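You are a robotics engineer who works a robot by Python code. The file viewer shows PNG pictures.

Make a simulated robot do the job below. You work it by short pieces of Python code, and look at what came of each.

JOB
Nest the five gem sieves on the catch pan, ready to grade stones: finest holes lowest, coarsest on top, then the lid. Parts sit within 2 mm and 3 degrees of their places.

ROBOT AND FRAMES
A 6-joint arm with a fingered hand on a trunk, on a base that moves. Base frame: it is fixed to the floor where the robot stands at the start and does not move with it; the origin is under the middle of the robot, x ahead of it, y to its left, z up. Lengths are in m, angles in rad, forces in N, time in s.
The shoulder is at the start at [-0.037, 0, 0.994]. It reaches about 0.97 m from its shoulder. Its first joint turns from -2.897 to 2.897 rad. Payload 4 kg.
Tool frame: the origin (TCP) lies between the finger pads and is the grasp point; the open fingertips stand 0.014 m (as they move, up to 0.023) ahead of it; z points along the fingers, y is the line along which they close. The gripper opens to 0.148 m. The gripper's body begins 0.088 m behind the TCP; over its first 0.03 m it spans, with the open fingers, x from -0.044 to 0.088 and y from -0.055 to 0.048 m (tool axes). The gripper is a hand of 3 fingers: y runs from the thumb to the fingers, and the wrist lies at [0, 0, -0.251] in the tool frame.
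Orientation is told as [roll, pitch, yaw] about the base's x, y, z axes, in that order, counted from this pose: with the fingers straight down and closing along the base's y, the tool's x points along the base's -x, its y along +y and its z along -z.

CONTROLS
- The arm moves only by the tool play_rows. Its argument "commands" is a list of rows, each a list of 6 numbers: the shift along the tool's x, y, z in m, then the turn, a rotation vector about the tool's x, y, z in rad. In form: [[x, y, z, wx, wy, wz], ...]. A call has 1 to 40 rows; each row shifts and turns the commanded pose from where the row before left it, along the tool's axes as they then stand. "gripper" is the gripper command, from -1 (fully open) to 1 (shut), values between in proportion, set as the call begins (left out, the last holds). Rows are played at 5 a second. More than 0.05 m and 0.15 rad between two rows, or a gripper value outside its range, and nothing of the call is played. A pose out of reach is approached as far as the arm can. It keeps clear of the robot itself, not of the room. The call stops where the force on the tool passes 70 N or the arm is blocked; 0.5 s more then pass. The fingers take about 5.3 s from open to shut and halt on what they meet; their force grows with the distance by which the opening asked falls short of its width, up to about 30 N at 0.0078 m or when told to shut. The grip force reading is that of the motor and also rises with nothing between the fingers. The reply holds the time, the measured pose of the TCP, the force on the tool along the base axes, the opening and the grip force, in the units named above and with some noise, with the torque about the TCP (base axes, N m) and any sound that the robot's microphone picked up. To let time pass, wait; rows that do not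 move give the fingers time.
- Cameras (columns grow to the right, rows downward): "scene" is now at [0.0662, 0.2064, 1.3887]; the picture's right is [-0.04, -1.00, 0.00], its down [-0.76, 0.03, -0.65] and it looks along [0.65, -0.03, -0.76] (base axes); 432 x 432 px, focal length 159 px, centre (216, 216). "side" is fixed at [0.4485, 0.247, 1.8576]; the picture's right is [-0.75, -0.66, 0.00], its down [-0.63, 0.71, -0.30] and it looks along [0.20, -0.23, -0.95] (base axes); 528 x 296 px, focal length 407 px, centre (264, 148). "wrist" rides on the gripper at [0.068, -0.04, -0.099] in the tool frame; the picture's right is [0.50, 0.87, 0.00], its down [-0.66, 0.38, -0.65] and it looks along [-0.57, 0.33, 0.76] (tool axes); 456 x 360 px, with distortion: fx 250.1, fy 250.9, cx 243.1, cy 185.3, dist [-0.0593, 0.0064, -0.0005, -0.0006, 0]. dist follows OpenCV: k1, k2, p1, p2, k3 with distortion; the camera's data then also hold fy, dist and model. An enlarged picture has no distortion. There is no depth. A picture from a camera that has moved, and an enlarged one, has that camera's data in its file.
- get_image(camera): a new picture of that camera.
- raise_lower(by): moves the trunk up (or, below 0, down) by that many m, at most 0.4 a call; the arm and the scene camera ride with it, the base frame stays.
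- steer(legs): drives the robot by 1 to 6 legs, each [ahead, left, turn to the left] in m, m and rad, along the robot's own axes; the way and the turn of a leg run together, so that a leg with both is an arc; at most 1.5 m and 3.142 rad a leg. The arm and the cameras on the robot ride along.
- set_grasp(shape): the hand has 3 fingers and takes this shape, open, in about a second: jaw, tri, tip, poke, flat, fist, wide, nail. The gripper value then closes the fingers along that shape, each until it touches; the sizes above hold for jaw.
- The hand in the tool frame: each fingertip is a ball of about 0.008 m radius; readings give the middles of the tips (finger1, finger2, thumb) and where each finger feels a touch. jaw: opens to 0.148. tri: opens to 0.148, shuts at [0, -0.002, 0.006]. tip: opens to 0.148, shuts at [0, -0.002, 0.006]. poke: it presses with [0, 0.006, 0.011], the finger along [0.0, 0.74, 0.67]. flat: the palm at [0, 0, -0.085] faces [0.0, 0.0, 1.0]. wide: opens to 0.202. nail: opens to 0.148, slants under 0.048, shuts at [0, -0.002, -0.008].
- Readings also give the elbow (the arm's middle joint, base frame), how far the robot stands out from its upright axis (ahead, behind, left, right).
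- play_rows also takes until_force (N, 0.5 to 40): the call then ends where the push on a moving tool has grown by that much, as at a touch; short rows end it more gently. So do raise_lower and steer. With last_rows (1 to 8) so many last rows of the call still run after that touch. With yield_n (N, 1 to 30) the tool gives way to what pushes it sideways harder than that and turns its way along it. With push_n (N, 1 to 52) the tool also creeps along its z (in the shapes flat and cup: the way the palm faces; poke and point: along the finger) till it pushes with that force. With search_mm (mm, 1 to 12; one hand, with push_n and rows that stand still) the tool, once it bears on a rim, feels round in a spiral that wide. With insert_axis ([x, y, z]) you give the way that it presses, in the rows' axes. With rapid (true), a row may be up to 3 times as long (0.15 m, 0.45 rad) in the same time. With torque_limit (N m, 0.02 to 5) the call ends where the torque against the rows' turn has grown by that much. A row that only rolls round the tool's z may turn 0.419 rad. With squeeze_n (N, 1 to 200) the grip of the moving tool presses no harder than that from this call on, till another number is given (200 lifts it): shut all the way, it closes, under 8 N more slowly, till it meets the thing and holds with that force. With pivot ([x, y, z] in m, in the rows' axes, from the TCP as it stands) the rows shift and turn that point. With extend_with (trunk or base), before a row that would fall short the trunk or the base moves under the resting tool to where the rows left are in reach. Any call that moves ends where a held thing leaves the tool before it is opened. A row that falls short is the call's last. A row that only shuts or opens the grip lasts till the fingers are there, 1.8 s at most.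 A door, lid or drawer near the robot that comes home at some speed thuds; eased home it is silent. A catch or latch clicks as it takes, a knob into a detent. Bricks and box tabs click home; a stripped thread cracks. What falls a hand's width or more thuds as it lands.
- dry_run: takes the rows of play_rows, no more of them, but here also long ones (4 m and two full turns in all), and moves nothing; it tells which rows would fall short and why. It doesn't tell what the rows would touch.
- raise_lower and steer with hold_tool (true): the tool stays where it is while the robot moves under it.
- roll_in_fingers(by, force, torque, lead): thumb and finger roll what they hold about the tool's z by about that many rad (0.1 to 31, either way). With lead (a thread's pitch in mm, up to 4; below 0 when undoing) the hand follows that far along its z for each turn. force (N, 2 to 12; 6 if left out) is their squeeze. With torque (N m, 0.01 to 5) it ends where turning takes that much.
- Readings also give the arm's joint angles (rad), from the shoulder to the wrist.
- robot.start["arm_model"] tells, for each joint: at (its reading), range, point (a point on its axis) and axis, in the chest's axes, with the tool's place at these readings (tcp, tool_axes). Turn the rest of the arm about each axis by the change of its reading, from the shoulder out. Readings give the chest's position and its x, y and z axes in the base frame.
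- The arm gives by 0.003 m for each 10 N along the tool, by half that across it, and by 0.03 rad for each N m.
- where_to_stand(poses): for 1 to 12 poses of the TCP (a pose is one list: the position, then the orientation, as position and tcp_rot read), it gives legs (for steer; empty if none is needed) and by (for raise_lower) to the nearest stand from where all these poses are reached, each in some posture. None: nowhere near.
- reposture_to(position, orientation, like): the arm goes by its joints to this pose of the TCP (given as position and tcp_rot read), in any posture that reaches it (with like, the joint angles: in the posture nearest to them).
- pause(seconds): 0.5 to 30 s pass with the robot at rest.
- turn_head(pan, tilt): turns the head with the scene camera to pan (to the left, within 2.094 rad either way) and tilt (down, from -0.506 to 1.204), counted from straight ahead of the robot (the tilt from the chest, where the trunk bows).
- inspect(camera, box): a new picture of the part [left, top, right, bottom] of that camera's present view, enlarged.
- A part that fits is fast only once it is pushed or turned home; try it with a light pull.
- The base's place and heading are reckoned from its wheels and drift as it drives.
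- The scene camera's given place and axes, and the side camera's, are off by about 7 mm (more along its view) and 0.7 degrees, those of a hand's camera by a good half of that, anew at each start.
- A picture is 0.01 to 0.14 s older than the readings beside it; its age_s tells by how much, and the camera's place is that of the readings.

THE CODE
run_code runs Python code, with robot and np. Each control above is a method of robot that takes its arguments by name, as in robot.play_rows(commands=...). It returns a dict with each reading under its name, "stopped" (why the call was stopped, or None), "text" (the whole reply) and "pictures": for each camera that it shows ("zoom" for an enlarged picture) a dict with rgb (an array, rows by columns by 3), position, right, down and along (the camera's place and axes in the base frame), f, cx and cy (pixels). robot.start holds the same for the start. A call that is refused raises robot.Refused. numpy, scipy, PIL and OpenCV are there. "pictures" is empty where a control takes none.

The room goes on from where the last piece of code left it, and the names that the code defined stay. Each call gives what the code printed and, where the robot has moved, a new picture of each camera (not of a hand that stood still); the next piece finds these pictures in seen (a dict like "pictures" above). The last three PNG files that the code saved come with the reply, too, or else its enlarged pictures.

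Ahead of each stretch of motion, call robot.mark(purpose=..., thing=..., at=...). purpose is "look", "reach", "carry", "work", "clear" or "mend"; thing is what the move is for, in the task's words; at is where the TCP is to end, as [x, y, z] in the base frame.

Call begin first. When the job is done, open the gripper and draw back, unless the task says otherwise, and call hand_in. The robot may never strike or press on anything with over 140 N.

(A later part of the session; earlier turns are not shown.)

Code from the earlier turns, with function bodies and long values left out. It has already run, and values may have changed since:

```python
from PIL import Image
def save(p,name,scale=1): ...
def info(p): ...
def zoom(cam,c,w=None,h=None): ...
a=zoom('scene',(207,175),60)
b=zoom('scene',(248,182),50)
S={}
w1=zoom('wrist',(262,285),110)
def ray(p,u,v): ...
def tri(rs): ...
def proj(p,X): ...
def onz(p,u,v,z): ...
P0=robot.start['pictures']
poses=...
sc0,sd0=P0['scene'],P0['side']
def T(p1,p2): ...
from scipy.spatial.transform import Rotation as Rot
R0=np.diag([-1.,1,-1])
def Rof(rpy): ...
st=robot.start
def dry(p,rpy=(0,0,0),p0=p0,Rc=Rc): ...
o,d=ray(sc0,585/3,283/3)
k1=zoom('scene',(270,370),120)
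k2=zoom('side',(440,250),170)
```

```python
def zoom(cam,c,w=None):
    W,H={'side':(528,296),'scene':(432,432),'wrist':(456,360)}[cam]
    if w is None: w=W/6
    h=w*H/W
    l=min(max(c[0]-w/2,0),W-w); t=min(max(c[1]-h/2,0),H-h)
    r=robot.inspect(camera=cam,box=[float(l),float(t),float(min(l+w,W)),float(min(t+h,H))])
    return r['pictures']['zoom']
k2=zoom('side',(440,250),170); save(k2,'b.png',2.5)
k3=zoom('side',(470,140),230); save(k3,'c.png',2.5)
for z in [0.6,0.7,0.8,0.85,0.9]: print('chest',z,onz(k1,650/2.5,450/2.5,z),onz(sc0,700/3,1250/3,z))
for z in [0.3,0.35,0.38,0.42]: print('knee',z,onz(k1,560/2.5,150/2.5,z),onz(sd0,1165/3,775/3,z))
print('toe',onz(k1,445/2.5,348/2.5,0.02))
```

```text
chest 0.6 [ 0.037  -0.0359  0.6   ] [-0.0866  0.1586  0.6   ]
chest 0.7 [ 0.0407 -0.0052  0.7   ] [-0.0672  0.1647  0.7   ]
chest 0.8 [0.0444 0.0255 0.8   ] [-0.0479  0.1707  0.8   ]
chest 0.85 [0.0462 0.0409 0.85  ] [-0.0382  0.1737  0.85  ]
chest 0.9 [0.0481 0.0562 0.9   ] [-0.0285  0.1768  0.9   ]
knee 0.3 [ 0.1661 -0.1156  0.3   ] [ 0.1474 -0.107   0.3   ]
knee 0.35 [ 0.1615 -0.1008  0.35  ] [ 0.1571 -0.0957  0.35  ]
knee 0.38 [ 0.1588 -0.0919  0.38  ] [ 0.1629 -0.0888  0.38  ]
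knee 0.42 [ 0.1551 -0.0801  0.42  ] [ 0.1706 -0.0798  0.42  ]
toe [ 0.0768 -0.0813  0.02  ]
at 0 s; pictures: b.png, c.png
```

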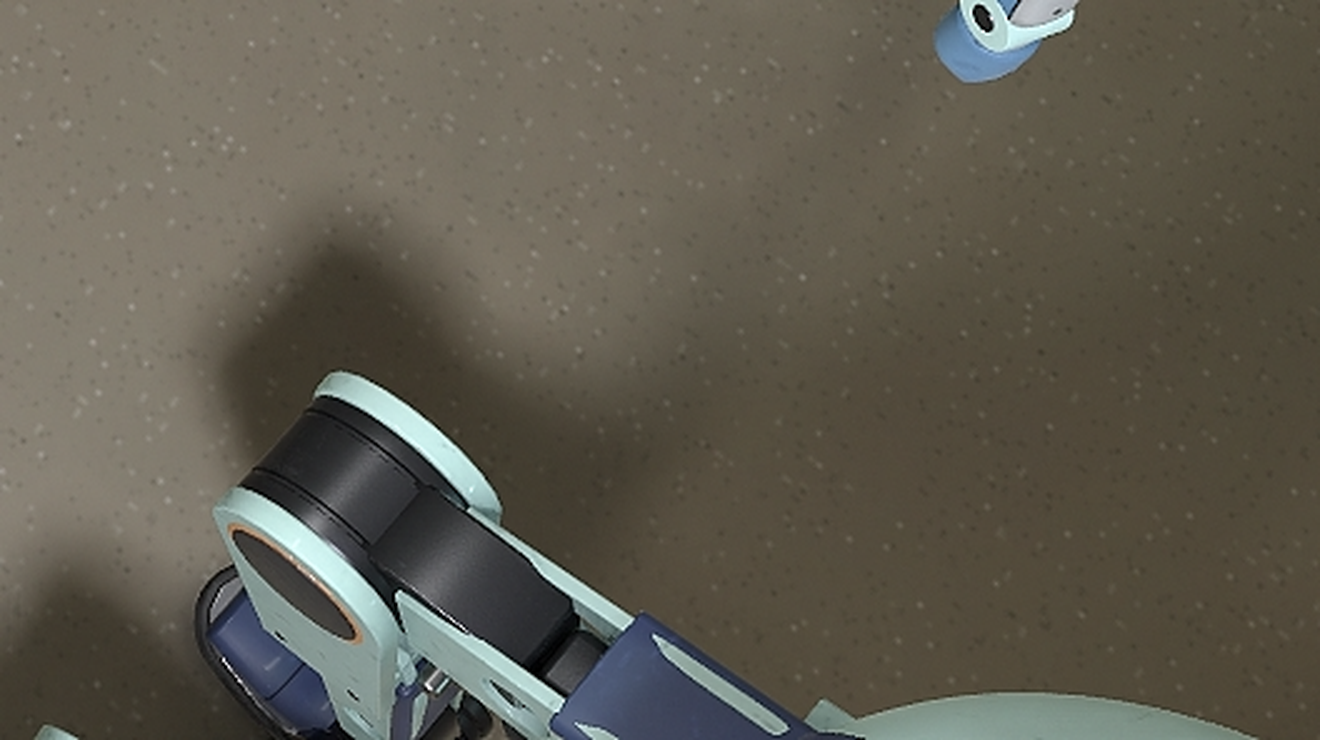

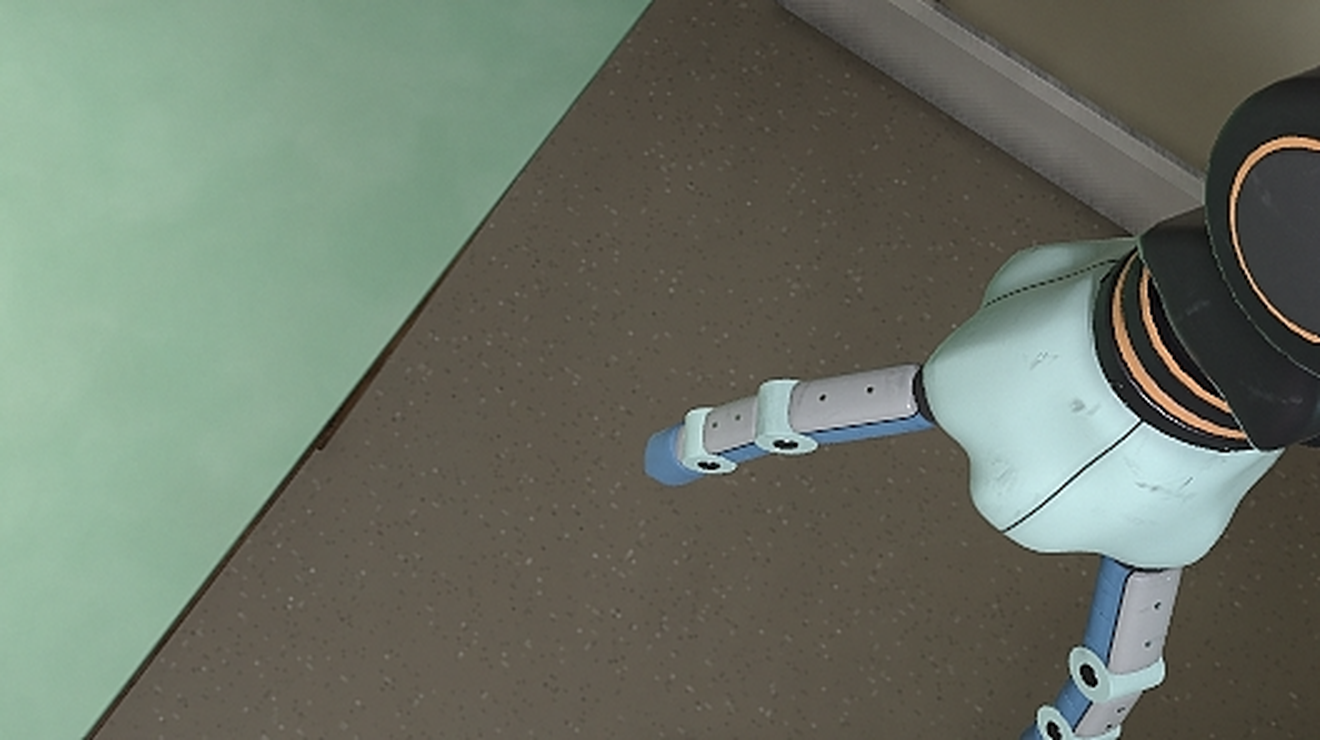

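```python
sceneA,sceneB=a,b
robot.mark(purpose='reach',thing='2 mm sieve (green): stand at the table',at=[0.565,0.02,1.138])
r=robot.raise_lower(by=0.13,hold_tool=True); print(r['text'])
if not r['stopped']:
    r=robot.steer(legs=[[0.25,0.16,0.0]]); print(r['text'])
last=r
```

```text
time_s: 2.7
position: [0.3139, -0.1426, 1.1364]
tcp_rot: [0.0, 0.002, 0.001]
force: [0.4, 0.4, -0.1]
wrist_torque: [-0.01, -0.01, 0.01]
width: 0.1479
gripper_force: 0.0
shape: jaw
fingertips: [[0.0707, 0.0413, 0.0058], [-0.0715, 0.041, 0.0062], [0.0002, -0.0822, 0.0055]]
joint angles: [0.443, -0.12, 0.0, 2.0, 0.063, 1.141, -2.037]
elbow: [0.0211, 0.0028, 1.4971]
trunk travel left (down, up): [-0.273, 0.044]
robot x, y, heading: [0.0014, -0.0025, -0.001]
stands out: [0.397, 0.279, 0.338, 0.26]
chest position: [-0.0558, -0.0003, 1.1273]
chest axes: [[0.991, 0.0, -0.1342], [0.0, 1.0, 0.0], [0.1342, 0.0, 0.991]]
head pan, tilt: [-0.044, 0.859]
time_s: 9.3
position: [0.5343, -0.0039, 1.1386]
tcp_rot: [0.0, -0.001, -0.005]
force: [-0.1, -0.4, 0.9]
wrist_torque: [-0.01, -0.01, -0.01]
width: 0.1479
gripper_force: 0.0
shape: jaw
fingertips: [[0.0707, 0.0413, 0.0058], [-0.0715, 0.041, 0.0062], [0.0002, -0.0822, 0.0055]]
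joint angles: [0.443, -0.122, 0.0, 1.998, 0.063, 1.143, -2.037]
elbow: [0.239, 0.1467, 1.4965]
trunk travel left (down, up): [-0.273, 0.044]
robot x, y, heading: [0.2212, 0.1412, -0.005]
stands out: [0.397, 0.279, 0.338, 0.26]
chest position: [0.1651, 0.142, 1.1264]
chest axes: [[0.9909, -0.0052, -0.1342], [0.0052, 1.0, 0.0], [0.1342, -0.0007, 0.991]]
head pan, tilt: [-0.044, 0.859]
stops so far: 1
stopped in leg 1: the robot was blocked (the scanner: something stands in the base's way); the commanded pose is now the measured one
at 9 s; pictures: scene, wrist, side
```

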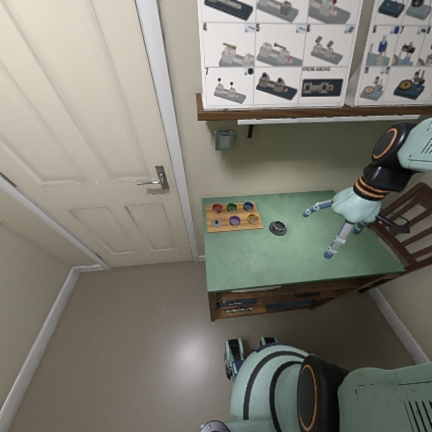

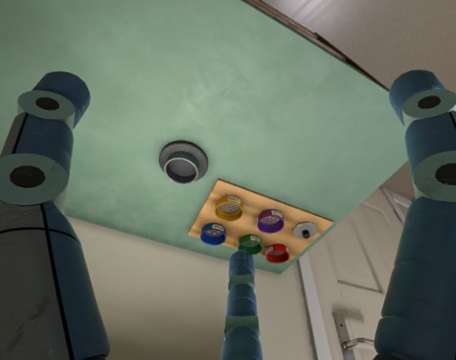

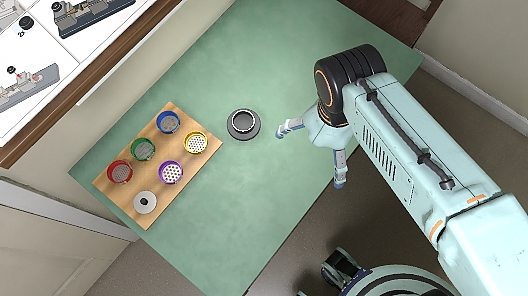

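```python
import cv2, pickle
def pose(r): return np.array(r['position']),Rof(r['tcp_rot'])
def dry(p,rpy=(0,0,0)):
    p0,Rc=pose(last); R=Rof(rpy)
    row=list(Rc.T@(np.array(p)-p0))+list(Rot.from_matrix(Rc.T@R).as_rotvec())
    return robot.dry_run(commands=[[float(x) for x in row]])
for p in [[0.88,0.301,0.875],[0.89,0.301,0.875],[0.9,0.301,0.875],[0.91,0.301,0.875],[0.88,0.301,0.94],[0.89,0.301,0.94],[0.886,0.128,0.875],[0.741,0,1.07]]:
    print(p,dry(p)['text'].split('\n')[0])
def projd(p,X):
    d=np.asarray(X)-p['position']; z=d@p['along']; x=(d@p['right'])/z; y=(d@p['down'])/z
    if 'dist' in p:
        k1,k2,p1,p2,k3=p['dist']; r2=x*x+y*y; s=1+k1*r2+k2*r2*r2+k3*r2**3
        x,y=x*s+2*p1*x*y+p2*(r2+2*x*x), y*s+p1*(r2+2*y*y)+2*p2*x*y
    return np.stack([p['cx']+p['f']*x,p['cy']+p.get('fy',p['f'])*y],-1)
C=dict(red=[0.8796,0.3011,0.886],green=[0.8796,0.2225,0.886],blue=[0.8863,0.1281,0.886],yellow=[0.7934,0.121,0.886],purple=[0.7853,0.2175,0.886],pan=[0.7412,-0.0007,0.886])
C['lid']=onz(S['lid'],(665-444)/1.5+116,(668-444)/1.5,0.865); print(C['lid'])
C={k:np.array(v) for k,v in C.items()}
def zat(cam,X,size,full):
    p=full[cam]; uv=projd(p,X); z=(np.asarray(X)-p['position'])@p['along']
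    W,H={'side':(528,296),'scene':(432,432),'wrist':(456,360)}[cam]
    w=min(max(size/z*p['f']*W/H,W/6),W)
    return zoom(cam,uv,w)
full=last['pictures']
V1={(cam,n):zat(cam,C[n]-[0,0,0.012 if n!='lid' else -0.005],0.095,full) for cam in ['wrist','scene'] for n in C}
def sheet(ps,name,cols=4,scale=1):
    h=max(p['rgb'].shape[0] for p in ps); w=max(p['rgb'].shape[1] for p in ps)
    im=Image.new('RGB',(w*cols,h*((len(ps)+cols-1)//cols)))
    for i,p in enumerate(ps): im.paste(Image.fromarray(p['rgb']),((i%cols)*w,(i//cols)*h))
    if scale!=1: im=im.resize((int(im.width*scale),int(im.height*scale)),Image.LANCZOS)
    im.save(name)
sheet([V1['wrist',n] for n in C],'a.png'); sheet([V1['scene',n] for n in C],'b.png')
print(info(full['wrist']),info(full['scene']))
pose1=pose(last)
```

```text
[0.88, 0.301, 0.875] every row is in reach
[0.89, 0.301, 0.875] every row is in reach
[0.9, 0.301, 0.875] every row is in reach
[0.91, 0.301, 0.875] would fall short: row 1 (row 1: the arm is stretched; short by 0.011 m and 0.0 rad; no clear posture reaches the last pose from here; it does with the base 0.1 m ahead and 0.0 to the left; it does with the tool turned by [0.0, -0.262, 0.0] rad about the base axes; with extend_with the robot looks for a place from which the rows are in reach)
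[0.88, 0.301, 0.94] every row is in reach
[0.89, 0.301, 0.94] every row is in reach
[0.886, 0.128, 0.875] every row is in reach
[0.741, 0, 1.07] every row is in reach
[0.7837 0.3098 0.865 ]
Traceback (most recent call last):
  File "code10", line 25, in <module>
    V1={(cam,n):zat(cam,C[n]-[0,0,0.012 if n!='lid' else -0.005],0.095,full) for cam in ['wrist','scene'] for n in C}
                ~~~^^^^^^^^^^^^^^^^^^^^^^^^^^^^^^^^^^^^^^^^^^^^^^^^^^^^^^^^^
  File "code10", line 20, in zat
    p=full[cam]; uv=projd(p,X); z=(np.asarray(X)-p['position'])@p['along']
      ~~~~^^^^^
KeyError: 'wrist'
at 9 s; pictures: scene, wrist, side
```

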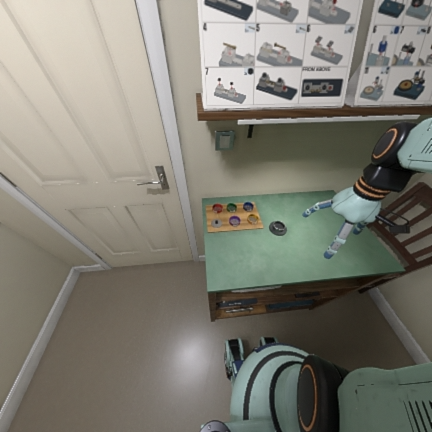

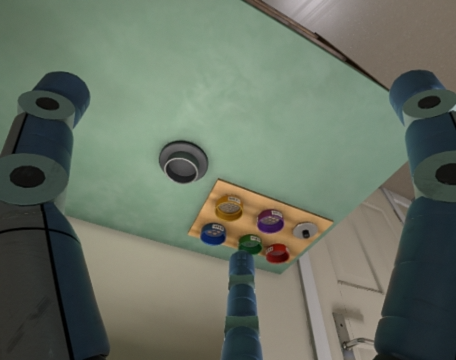

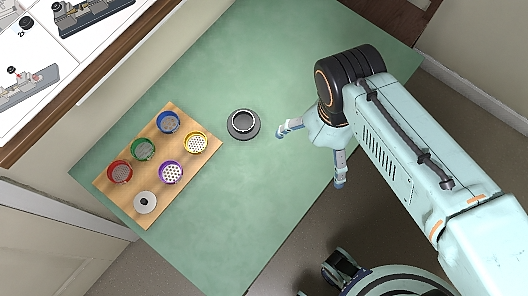

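```python
def fulls():
    out={}
    for c in ['wrist','scene','side']:
        g=robot.get_image(camera=c); out[c]=g['pictures'][c]
    return out
full=dict(seen)
V1={(cam,n):zat(cam,C[n]-[0,0,0.012 if n!='lid' else -0.005],0.095,full) for cam in ['wrist','scene'] for n in C}
def sheet(ps,name,cols=4,scale=1):
    h=max(p['rgb'].shape[0] for p in ps); w=max(p['rgb'].shape[1] for p in ps)
    im=Image.new('RGB',(w*cols,h*((len(ps)+cols-1)//cols)))
    for i,p in enumerate(ps): im.paste(Image.fromarray(p['rgb']),((i%cols)*w,(i//cols)*h))
    if scale!=1: im=im.resize((int(im.width*scale),int(im.height*scale)),Image.LANCZOS)
    im.save(name)
sheet([V1['wrist',n] for n in C],'a.png'); sheet([V1['scene',n] for n in C],'b.png')
print(info(full['wrist']),info(full['scene']))
pose1=pose(last); full1=full
g=robot.get_image(camera='wrist'); print(g.keys(), g['text'])
```

```text
{'position': array([ 0.465 , -0.0422,  1.2384]), 'right': array([-0.4962,  0.8683, -0.0011]), 'down': array([0.6563, 0.3759, 0.6542]), 'along': array([ 0.5684,  0.3238, -0.7563]), 'f': 250.1, 'cx': 243.1, 'cy': 185.3, 'fy': 250.9, 'dist': array([-0.0593,  0.0064, -0.0005, -0.0006,  0.    ]), 'model': 'radial', 'age_s': 0.108, 'rgb': (360, 456, 3)} {'position': array([0.2765, 0.3474, 1.5189]), 'right': array([-0.0482, -0.9988,  0.    ]), 'down': array([-0.7565,  0.0365, -0.6529]), 'along': array([ 0.6522, -0.0315, -0.7574]), 'f': 159.2, 'cx': 216.0, 'cy': 216.0, 'age_s': 0.075, 'rgb': (432, 432, 3)}
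dict_keys(['stopped', 'text', 'taken', 'pictures']) taken
at 9 s; pictures: a.png, b.png
```

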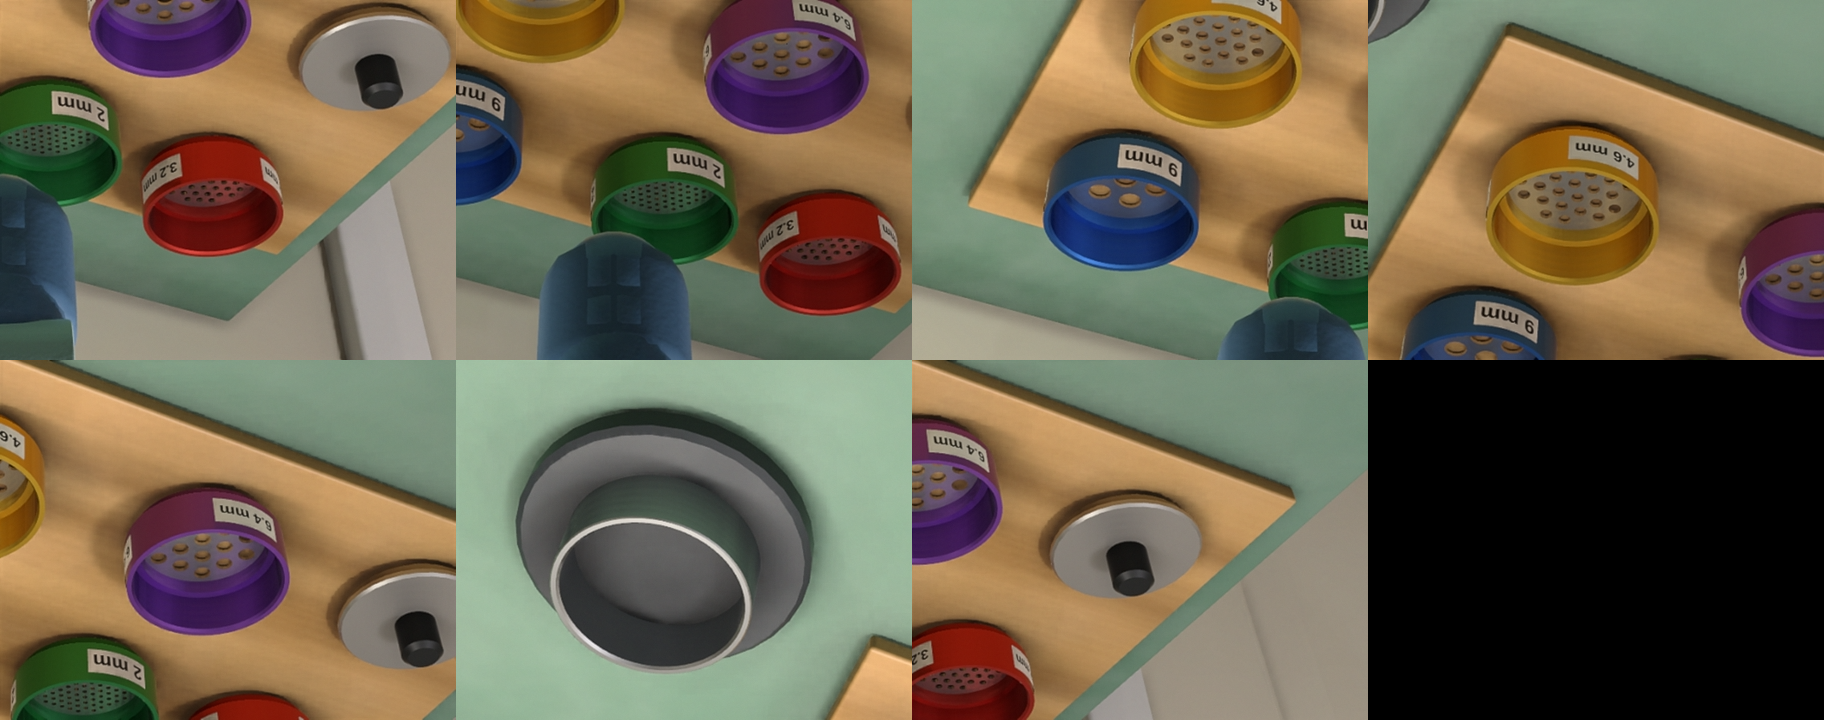

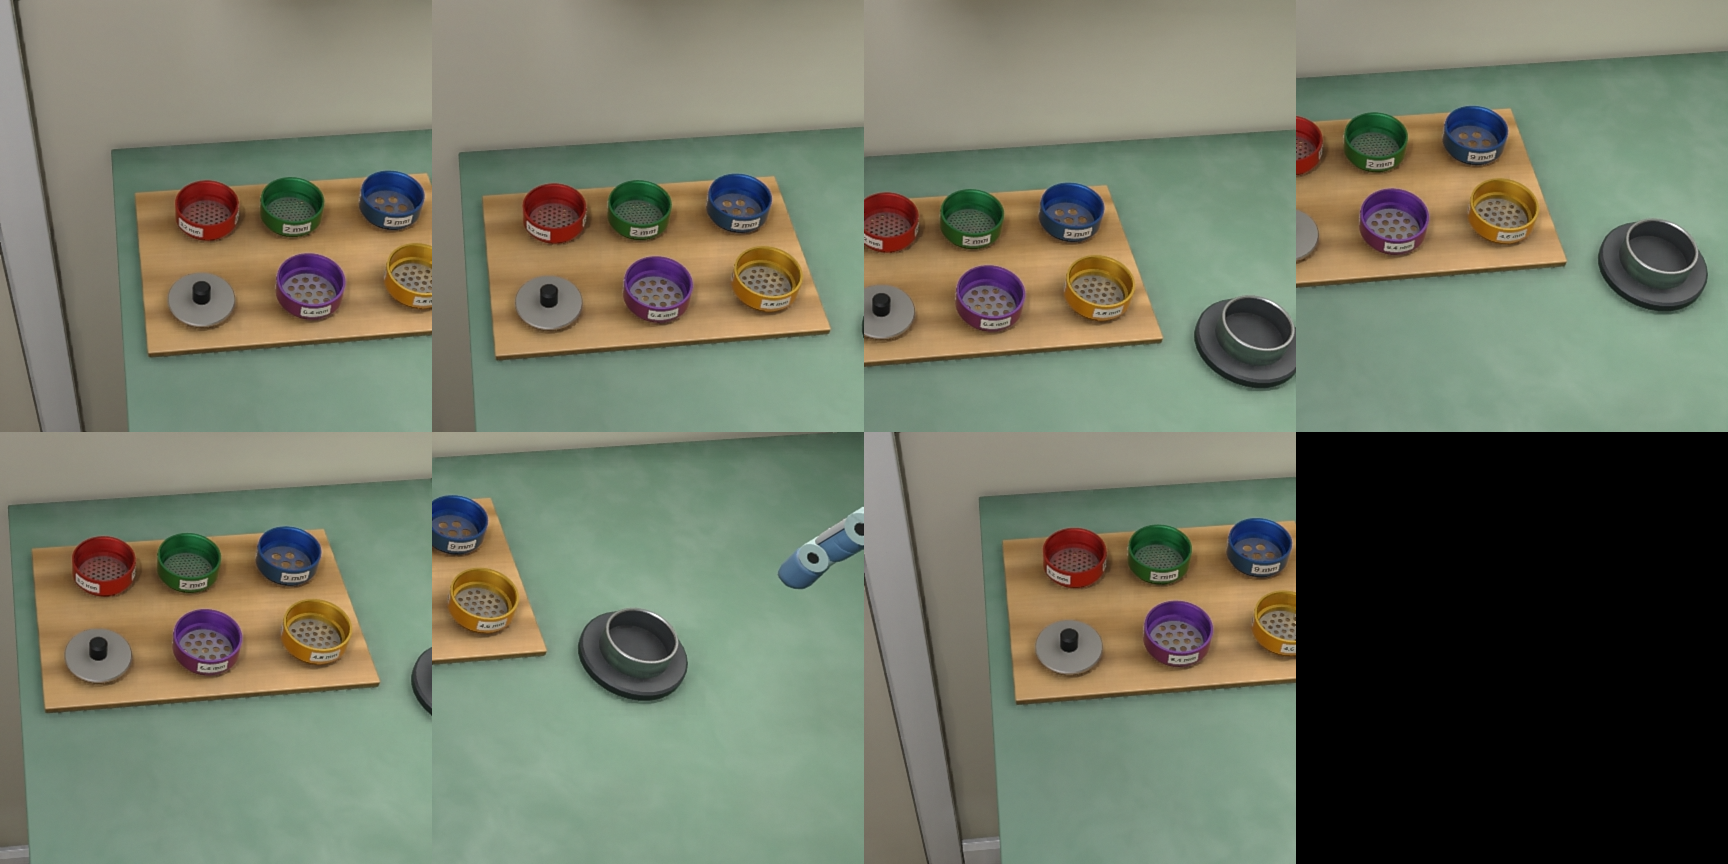

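```python
from scipy.ndimage import map_coordinates, gaussian_filter, gaussian_filter1d
from scipy.optimize import least_squares, minimize
def samp(p,X,blur=0):
    uv=projd(p,X); img=p['rgb'].astype(float)
    if blur: img=gaussian_filter(img,(blur,blur,0))
    return np.stack([map_coordinates(img[...,k],[uv[...,1]-0.5,uv[...,0]-0.5],order=1,cval=np.nan) for k in range(3)],-1)
def rect(p,c,half=0.05,n=500):
    g=(np.arange(n)+0.5)/n*2*half-half
    X=np.zeros((n,n,3)); X[...,0]=c[0]-g[:,None]; X[...,1]=c[1]-g[None,:]; X[...,2]=c[2]
    return np.nan_to_num(samp(p,X)).astype(np.uint8)
ims=[{'rgb':rect(S[n],C[n],n=400)} for n in ['green','yellow','purple','pan']]+[{'rgb':rect(V1['wrist',n],C[n],n=400)} for n in ['green','yellow','purple','pan']]+[{'rgb':rect(V1['scene',n],C[n],n=400)} for n in ['green','yellow','purple','pan']]
sheet(ims,'a.png')
Image.fromarray(w1['rgb'][100:280,190:410]).rotate(180).resize((1320,1080),Image.LANCZOS).save('b.png')
```

```text
at 9 s; pictures: a.png, b.png
```

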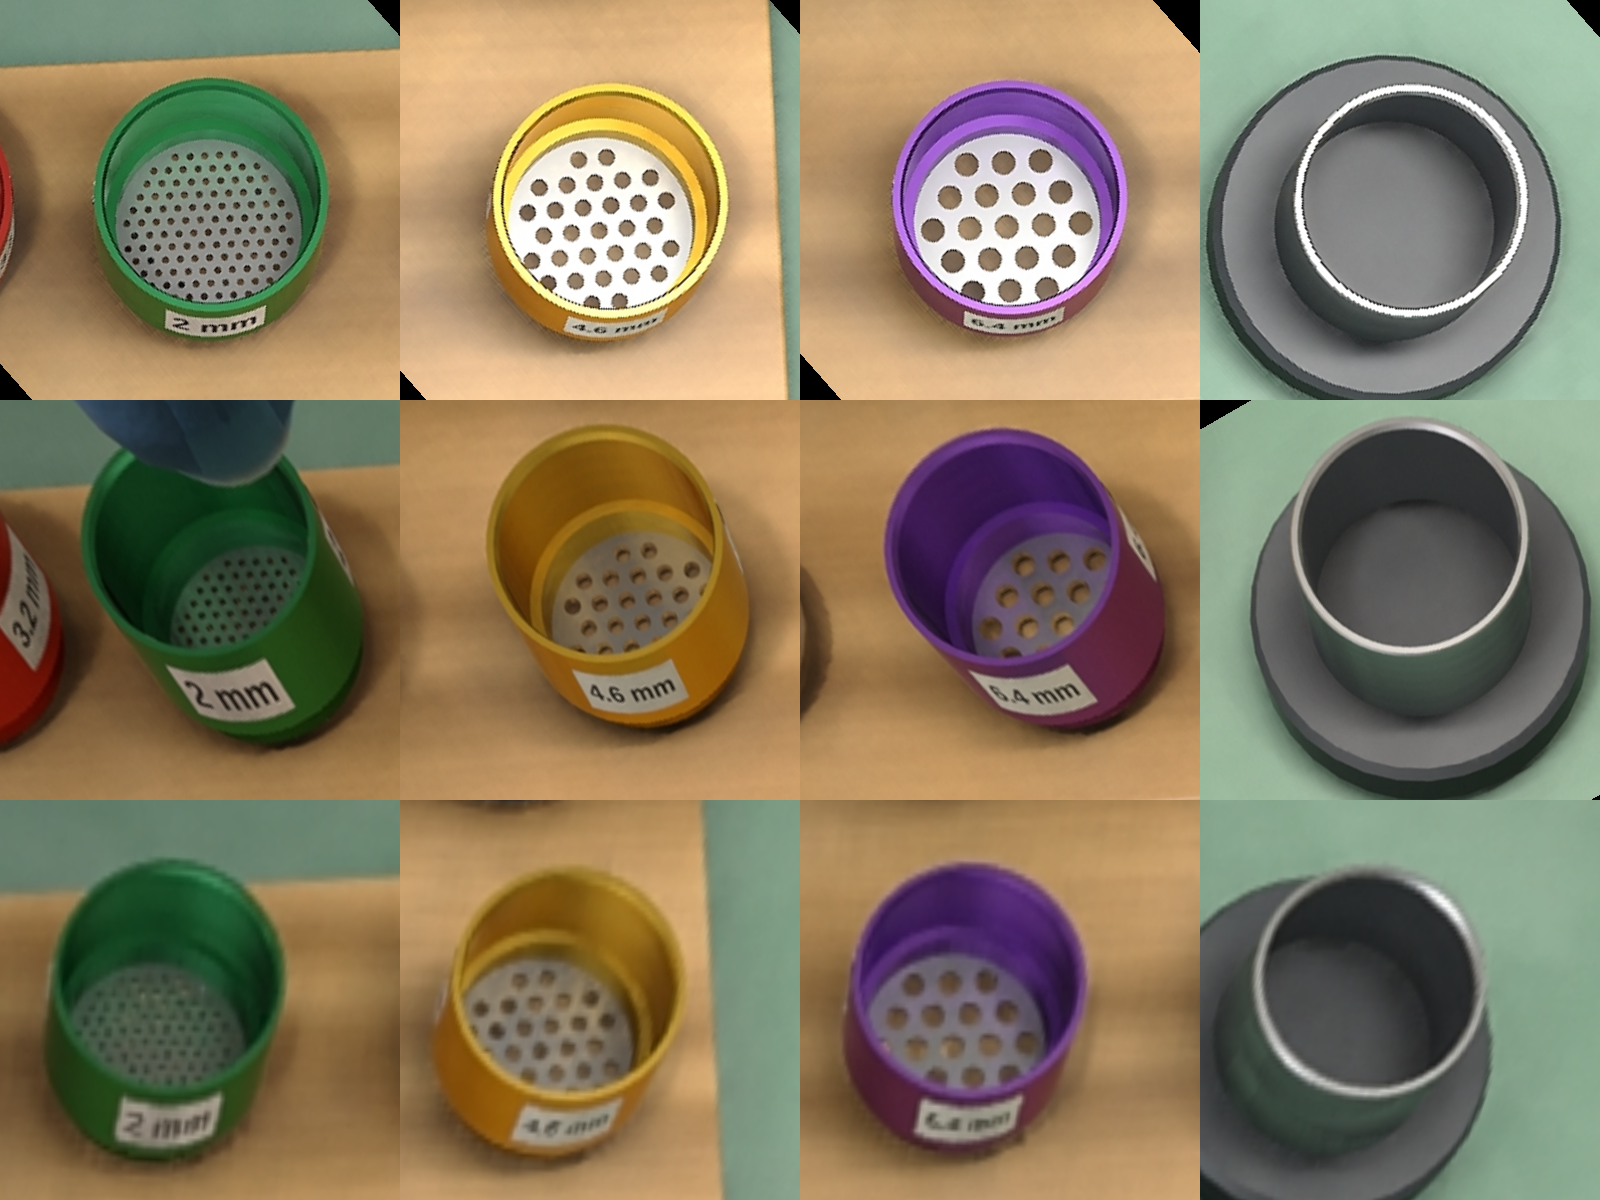

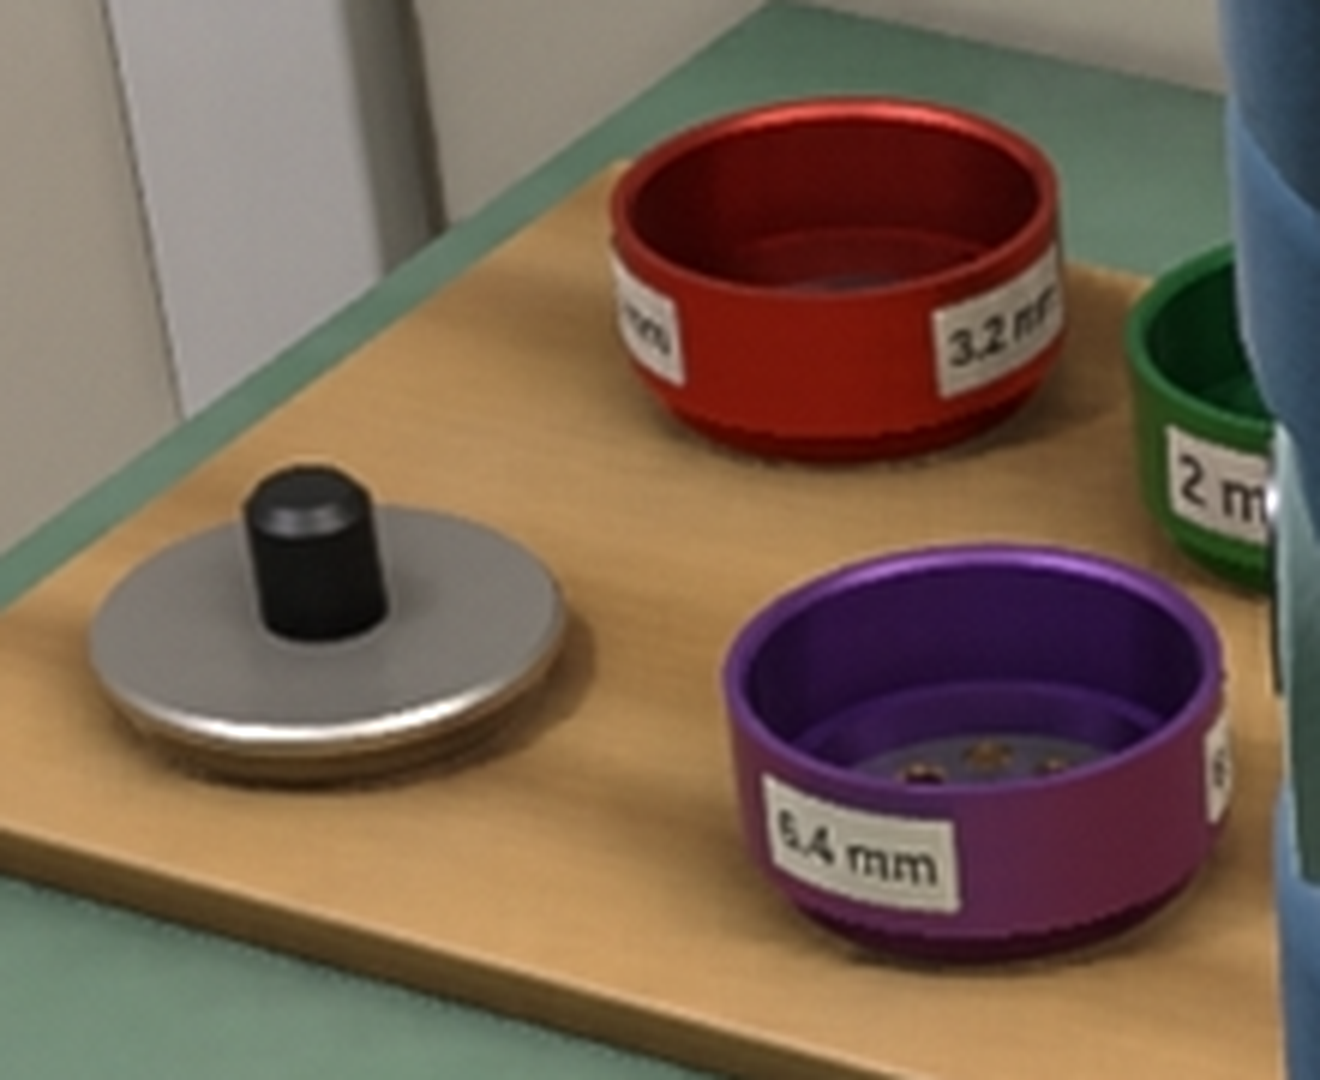

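```python
RO,RI=0.029,0.0262
def basis(n):
    n=np.array(n,float); n/=np.linalg.norm(n); e1=np.cross([0,1,0],n); e1/=np.linalg.norm(e1); return e1,np.cross(n,e1),n
def gradimg(p,s=1.0):
    img=np.sqrt(p['rgb'].astype(float)+10)*16
    gx=gaussian_filter(img,(s,s,0),order=(0,1,0)); gy=gaussian_filter(img,(s,s,0),order=(1,0,0)); return gx,gy
def gsamp(G,uv,nrm):
    co=[uv[...,1]-0.5,uv[...,0]-0.5]
    v=[map_coordinates(G[0][...,k],co,order=1,cval=0)*nrm[...,0]+map_coordinates(G[1][...,k],co,order=1,cval=0)*nrm[...,1] for k in range(3)]
    return np.sqrt(v[0]**2+v[1]**2+v[2]**2)
def circ(c,R,th,dz=0,n=(0,0,1)):
    e1,e2,n=basis(n); R=np.asarray(R)
    return np.asarray(c)+n*dz+(R*np.cos(th))[...,None]*e1+(R*np.sin(th))[...,None]*e2
def arcpx(p,c,R,th,dz=0,n=(0,0,1)):
    uv=projd(p,circ(c,R,th,dz,n)); t=projd(p,circ(c,R,th+1e-3,dz,n))-uv; t/=np.linalg.norm(t,axis=-1,keepdims=True)
    return uv,np.stack([t[...,1],-t[...,0]],-1)
def arcs(p,c,spec=None):
    az=np.arctan2(c[1]-p['position'][1],c[0]-p['position'][0])
    if spec is None: spec=[('o',RO,0,-88,88),('i',RI,0,100,260)]
    return [(k,R,dz,az+np.radians(np.arange(a0,a1+.1,2.))) for k,R,dz,a0,a1 in spec]
def coarse(p,c,rng=0.015,step=0.0005,spec=None,G=None):
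    G=G or gradimg(p,1.5); A=arcs(p,c,spec); g=np.arange(-rng,rng+1e-9,step)
    D=np.stack(list(np.meshgrid(g,g,indexing='ij'))+[np.zeros((len(g),len(g)))],-1).reshape(-1,3)
    sc=np.zeros(len(D))
    for k,R,dz,th in A:
        th=th[::2]; _,nr=arcpx(p,c,R,th,dz)
        uv=projd(p,circ(c,R,th,dz)[None]+D[:,None]); sc+=np.minimum(gsamp(G,uv,nr[None]),12).sum(1)
    return np.asarray(c)+D[np.argmax(sc)]
def edges(p,c,win=3,spec=None,G=None,thr=3,n=(0,0,1)):
    G=G or gradimg(p,1.0); out={}
    s=np.arange(-win,win+.01,0.1)
    for k,R,dz,th in arcs(p,c,spec):
        uv,nr=arcpx(p,c,R,th,dz,n); q=uv[:,None]+nr[:,None]*s[None,:,None]
        g=gsamp(G,q,nr[:,None]); j=g.argmax(1); H,W=p['rgb'].shape[:2]
        ok=(g.max(1)>thr)&(j>0)&(j<len(s)-1)&(uv[:,0]>win+2)&(uv[:,1]>win+2)&(uv[:,0]<W-win-2)&(uv[:,1]<H-win-2)
        out[k]=np.vstack([out.get(k,np.zeros((0,2))),q[np.arange(len(th)),j][ok]])
    return out
def rays(p,uv):
    x=(uv[:,0]-p['cx'])/p['f']; y=(uv[:,1]-p['cy'])/p.get('fy',p['f'])
    if 'dist' in p and len(uv):
        q=cv2.undistortPoints(np.stack([x,y],-1)[:,None],np.eye(3),np.array(p['dist']))[:,0]; x,y=q[:,0],q[:,1]
    return np.stack([x,y,np.ones_like(x)],-1)
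def camR(p):
    M=np.stack([p['right'],p['down'],p['along']],1); u,_,v=np.linalg.svd(M); return u@v
def cres(o,Rw,rc,c,R,dz=0,n=(0,0,1)):
    # distance (m), square to the ray, from each edge ray to the circle
    n=np.array(n,float); n=n/np.linalg.norm(n); c=np.asarray(c)+n*dz
    d=rc@Rw.T; d=d/np.linalg.norm(d,axis=1,keepdims=True); t=((c-o)@n)/(d@n); X=o+d*t[:,None]-c
    r=np.linalg.norm(X,axis=1); u=X/r[:,None]; dr=(d*u).sum(1); dn=d@n
    return (r-R)*np.abs(dn)/np.sqrt(dn**2+dr**2)
def fitrim(p,c,rng=0.015,spec=None,win=3,freez=False):
    c=np.array(c,float)
    if rng: c=coarse(p,c,rng,spec=spec)
    G=gradimg(p); sp={a[0]:a for a in arcs(p,c,spec)}
    for w in (win,max(2,win/2)):
        E=edges(p,c,w,spec,G); rr={k:rays(p,v) for k,v in E.items()}
        f=lambda x:np.concatenate([cres(p['position'],camR(p),rr[k],[x[0],x[1],x[2] if freez else c[2]],sp[k][1],sp[k][2]) for k in rr])*1e3
        s=least_squares(f,c,loss='cauchy',f_scale=0.15,x_scale=1e-3); c=np.array([s.x[0],s.x[1],s.x[2] if freez else c[2]])
    return c,E,np.median(np.abs(s.fun))
def draw(p,E,circles=(),k=2):
    im=cv2.resize(p['rgb'],None,fx=k,fy=k,interpolation=cv2.INTER_CUBIC)
    for v in E.values():
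        for u in v: cv2.circle(im,(int(u[0]*k),int(u[1]*k)),1,(0,255,255),-1)
    for cc in circles:
        for u in projd(p,circ(cc[0],cc[1],np.linspace(0,6.283,120),0,cc[2] if len(cc)>2 else (0,0,1))): cv2.circle(im,(int(u[0]*k),int(u[1]*k)),1,(255,0,255),-1)
    return {'rgb':im}
names=['green','red','yellow','purple','blue','pan']
OBS=[];ims=[]
for cam,get,off in [('side',lambda n:S[n],[0,-0.003,0]),('wrist',lambda n:V1['wrist',n],[0.014,0,0]),('scene',lambda n:V1['scene',n],[0.005,0.008,0])]:
    for n in names:
        p=get(n); c,E,m=fitrim(p,C[n]+off,0.005); print(cam,n,c,round(m,3),[len(v) for v in E.values()])
        OBS.append(dict(cam=cam,view=1,n=n,p=p,E=E)); d=draw(p,E)['rgb']; u=projd(p,c)*2
        h=200 if cam!='scene' else 100
        ims.append({'rgb':np.array(Image.fromarray(d).crop((int(u[0]-h),int(u[1]-h),int(u[0]+h),int(u[1]+h))).resize((320,320)))})
sheet(ims,'a.png',6)
```

```text
side green [0.8811 0.2196 0.886 ] 0.193 [73, 70]
side red [0.8806 0.2989 0.886 ] 0.157 [89, 50]
side yellow [0.7916 0.1183 0.886 ] 0.219 [78, 74]
side purple [0.7845 0.2144 0.886 ] 0.198 [79, 69]
side blue [0.8849 0.1256 0.886 ] 0.345 [86, 74]
side pan [ 0.739  -0.0014  0.886 ] 0.274 [76, 78]
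wrist green [0.8925 0.2204 0.886 ] 0.195 [47, 72]
wrist red [0.8934 0.3023 0.886 ] 0.145 [87, 27]
wrist yellow [0.8042 0.119  0.886 ] 0.225 [84, 69]
wrist purple [0.7953 0.2153 0.886 ] 0.197 [79, 71]
wrist blue [0.898  0.1264 0.886 ] 0.189 [64, 62]
wrist pan [ 0.7547 -0.0036  0.886 ] 0.254 [72, 53]
scene green [0.8849 0.2301 0.886 ] 0.607 [89, 57]
scene red [0.8844 0.3092 0.886 ] 0.526 [89, 77]
scene yellow [0.7951 0.1306 0.886 ] 0.391 [62, 75]
scene purple [0.788  0.2273 0.886 ] 0.491 [51, 67]
scene blue [0.8891 0.1365 0.886 ] 0.482 [88, 63]
scene pan [0.7433 0.0094 0.886 ] 0.205 [78, 81]
at 9 s; pictures: a.png
```

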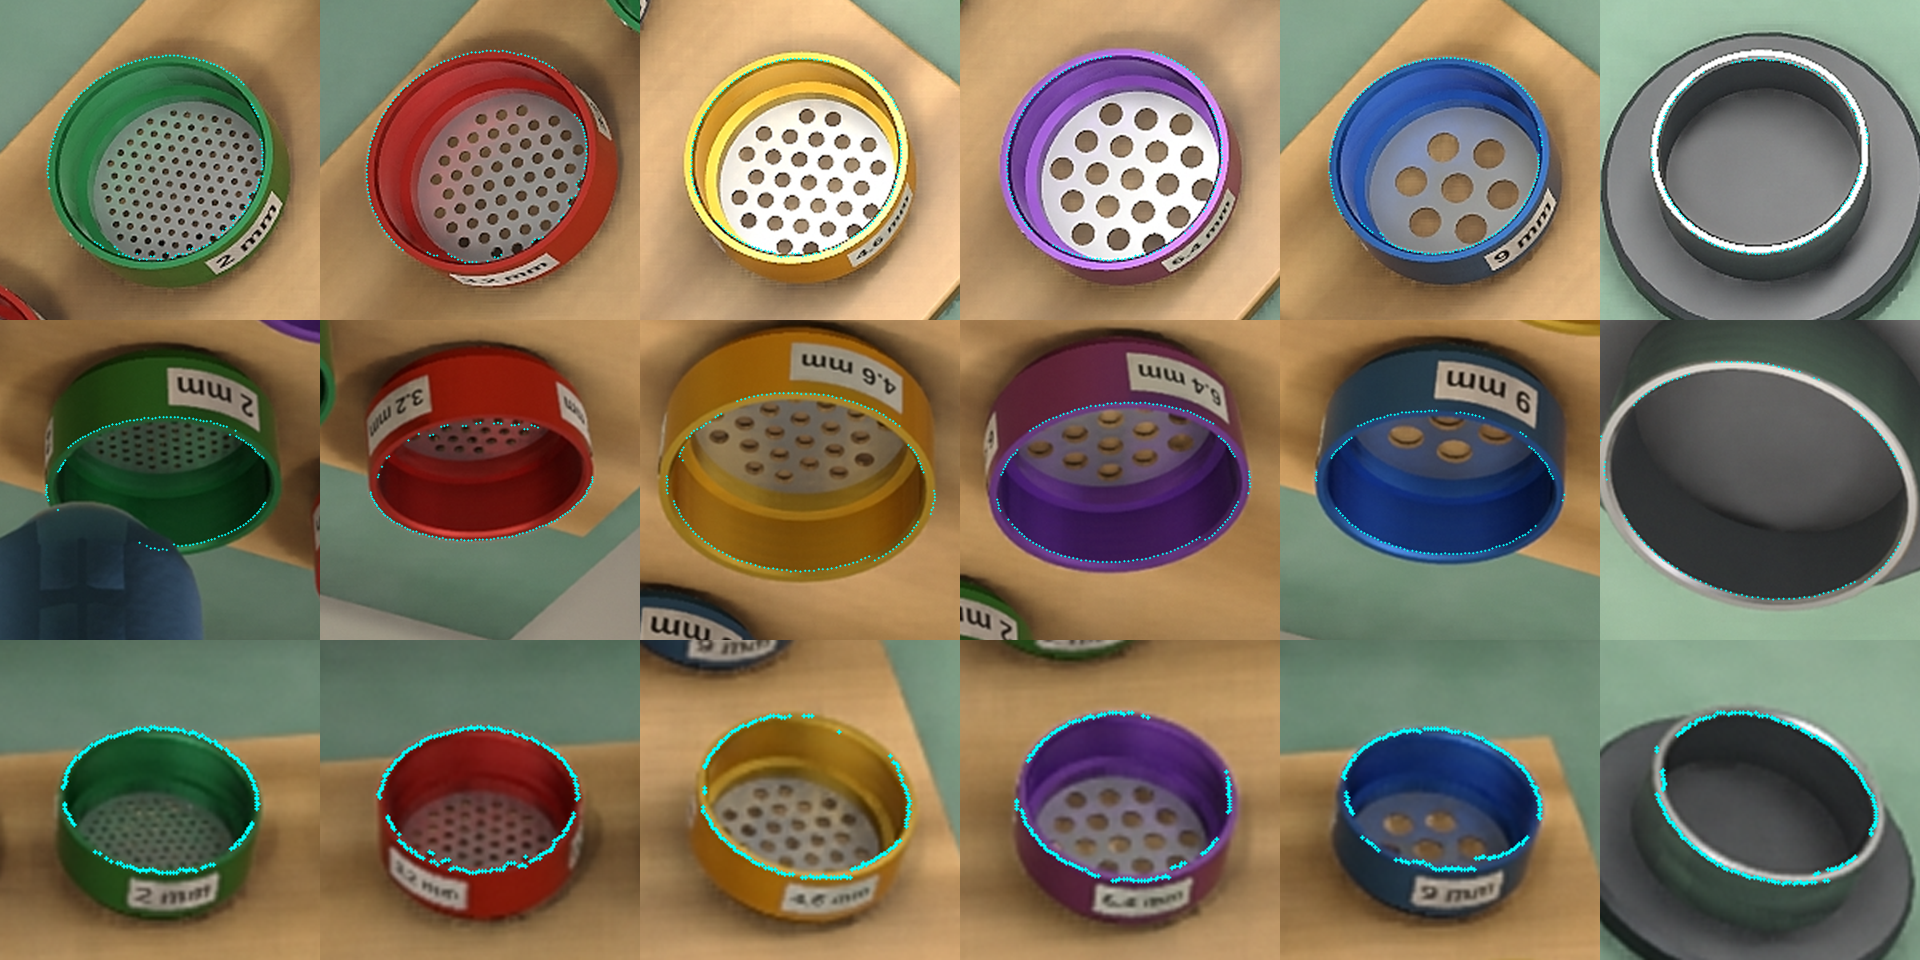

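```python
RO,RI=0.0292,0.0265
def spec4(): return [('o',RO,0,-88,88),('if',RI,0,-80,80),('i',RI,0,100,260),('on',RO,0,100,260)]
def polar(p,c,r0=0.022,r1=0.033,n=(0,0,1)):
    az=np.arctan2(c[1]-p['position'][1],c[0]-p['position'][0])
    th=az+np.radians(np.arange(-90,270,0.4)); rr=np.arange(r1,r0,-0.0001)
    TH,RR=np.meshgrid(th,rr); im=np.nan_to_num(samp(p,circ(c,RR,TH,0,n))).astype(np.uint8)
    for R in (0.026,0.029):
        im[int(round((r1-R)/0.0001)),::10]=(0,255,255)
    return {'rgb':im}
ims=[]
for cam,get,off in [('side',lambda n:S[n],[0,-0.003,0]),('wrist',lambda n:V1['wrist',n],[0.014,0,0])]:
    for n in names:
        p=get(n); G=gradimg(p,1.0); c=coarse(p,C[n]+off,0.005,0.0004,spec4(),G); c=coarse(p,c,0.0006,0.0001,spec4(),G); print(cam,n,c)
        ims.append(polar(p,c))
sheet(ims,'a.png',2)
```

```text
side green [0.8805 0.2198 0.886 ]
side red [0.8803 0.2988 0.886 ]
side yellow [0.7929 0.1185 0.886 ]
side purple [0.7855 0.2151 0.886 ]
side blue [0.8847 0.1254 0.886 ]
side pan [ 0.7405 -0.0033  0.886 ]
wrist green [0.8945 0.2225 0.886 ]
wrist red [0.8923 0.3017 0.886 ]
wrist yellow [0.8072 0.1196 0.886 ]
wrist purple [0.798  0.2165 0.886 ]
wrist blue [0.9005 0.1274 0.886 ]
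wrist pan [ 0.7566 -0.0037  0.886 ]
at 9 s; pictures: a.png
```

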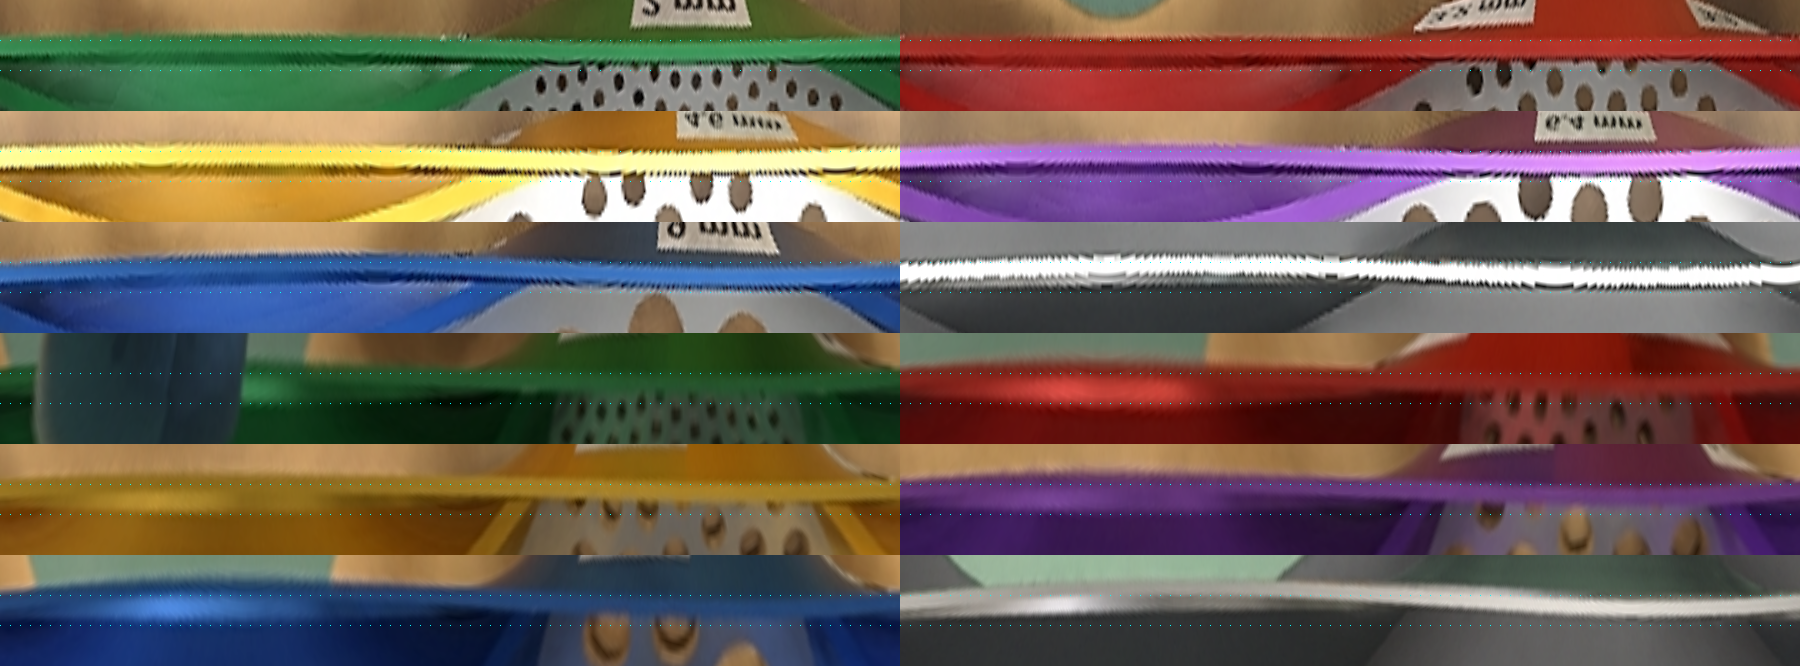

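```python
from scipy.interpolate import BSpline
from scipy.spatial.transform import Slerp
def gval(w): return float(np.clip(1-2*w/0.148,-1,1))
def mkrows(ctrl,rpy=(0,0,0),vmax=0.035,acc=0.009,start=None):
    p0,Rc=start or pose(last); R1=Rof(rpy) if rpy is not None else Rc
    P=np.array([p0]+[np.array(c,float) for c in ctrl]); k=min(2,len(P)-1)
    t=np.r_[[0]*k,np.linspace(0,1,len(P)-k+1),[1]*k]; Q=BSpline(t,P,k)(np.linspace(0,1,2001))
    s=np.r_[0,np.cumsum(np.linalg.norm(np.diff(Q,axis=0),axis=1))]; L=s[-1]
    v=min(vmax,np.sqrt(L*acc)); ta=v/acc; Tt=L/v+ta; n=int(np.ceil(Tt)); tt=np.arange(1,n+1)/n*Tt
    ss=np.where(tt<ta,0.5*acc*tt**2,np.where(tt>Tt-ta,L-0.5*acc*(Tt-tt)**2,v*(tt-ta/2)))
    pts=np.stack([np.interp(ss,s,Q[:,i]) for i in range(3)],1)
    Rs=Slerp([0,1],Rot.from_matrix([Rc,R1]))(np.clip(ss/L,0,1)).as_matrix()
    rows=[];pp,Rp=p0,Rc
    for q,R in zip(pts,Rs):
        rows.append([float(x) for x in np.r_[Rp.T@(q-pp),Rot.from_matrix(Rp.T@R).as_rotvec()]]); pp,Rp=q,R
    return rows,pts
def show(r):
    skip=('shape','trunk','stands','chest axes','head','robot x')
    print(' | '.join(l for l in r['text'].split('\n') if not l.startswith(skip)))
def go(ctrl,rpy=(0,0,0),vmax=0.035,acc=0.009,**kw):
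    global last
    rows,pts=mkrows(ctrl,rpy,vmax,acc)
    d=robot.dry_run(commands=rows)['text']
    if not d.startswith('every'): raise RuntimeError(d)
    last=robot.play_rows(commands=rows,**kw); show(last); return last
tgt=[0.890,0.222,0.935]
rows,pts=mkrows([[0.68,0.085,0.99],[0.87,0.21,0.96],tgt]); print(pts)
robot.mark(purpose='reach',thing='2 mm sieve (green)',at=[0.890,0.222,0.89])
go([[0.68,0.085,0.99],[0.87,0.21,0.96],tgt],gripper=gval(0.073))
```

```text
[[ 0.537  -0.0022  1.1358]
 [ 0.5453  0.0028  1.1275]
 [ 0.5592  0.0113  1.1138]
 [ 0.579   0.0235  1.0951]
 [ 0.602   0.0377  1.0744]
 [ 0.6255  0.0523  1.0546]
 [ 0.6497  0.0673  1.0359]
 [ 0.6745  0.0829  1.0186]
 [ 0.7001  0.0991  1.0031]
 [ 0.7265  0.116   0.9899]
 [ 0.7538  0.1337  0.9798]
 [ 0.7819  0.152   0.9739]
 [ 0.81    0.1705  0.9686]
 [ 0.8379  0.1887  0.9617]
 [ 0.8619  0.2043  0.9534]
 [ 0.8784  0.2148  0.945 ]
 [ 0.8874  0.2204  0.9379]
 [ 0.89    0.222   0.935 ]]
time_s: 13.3 | position: [0.8896, 0.2222, 0.9337] | tcp_rot: [0.0, -0.001, -0.005] | force: [0.5, -0.7, -1.0] | wrist_torque: [-0.01, -0.03, -0.02] | width: 0.0728 | gripper_force: 0.1 | fingertips: [[0.0385, 0.0221, 0.0067], [-0.0372, 0.0218, 0.0055], [-0.0001, -0.0439, 0.0062]] | joint angles: [-0.126, 1.011, 0.0, 0.705, -0.017, 1.293, -1.442] | elbow: [0.5475, 0.1827, 1.2438] | joints allow a turn about the tool's z of: [4.363, -1.571] | chest position: [0.165, 0.142, 1.1264] | stops so far: 1
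at 13 s; pictures: scene, wrist, side
```

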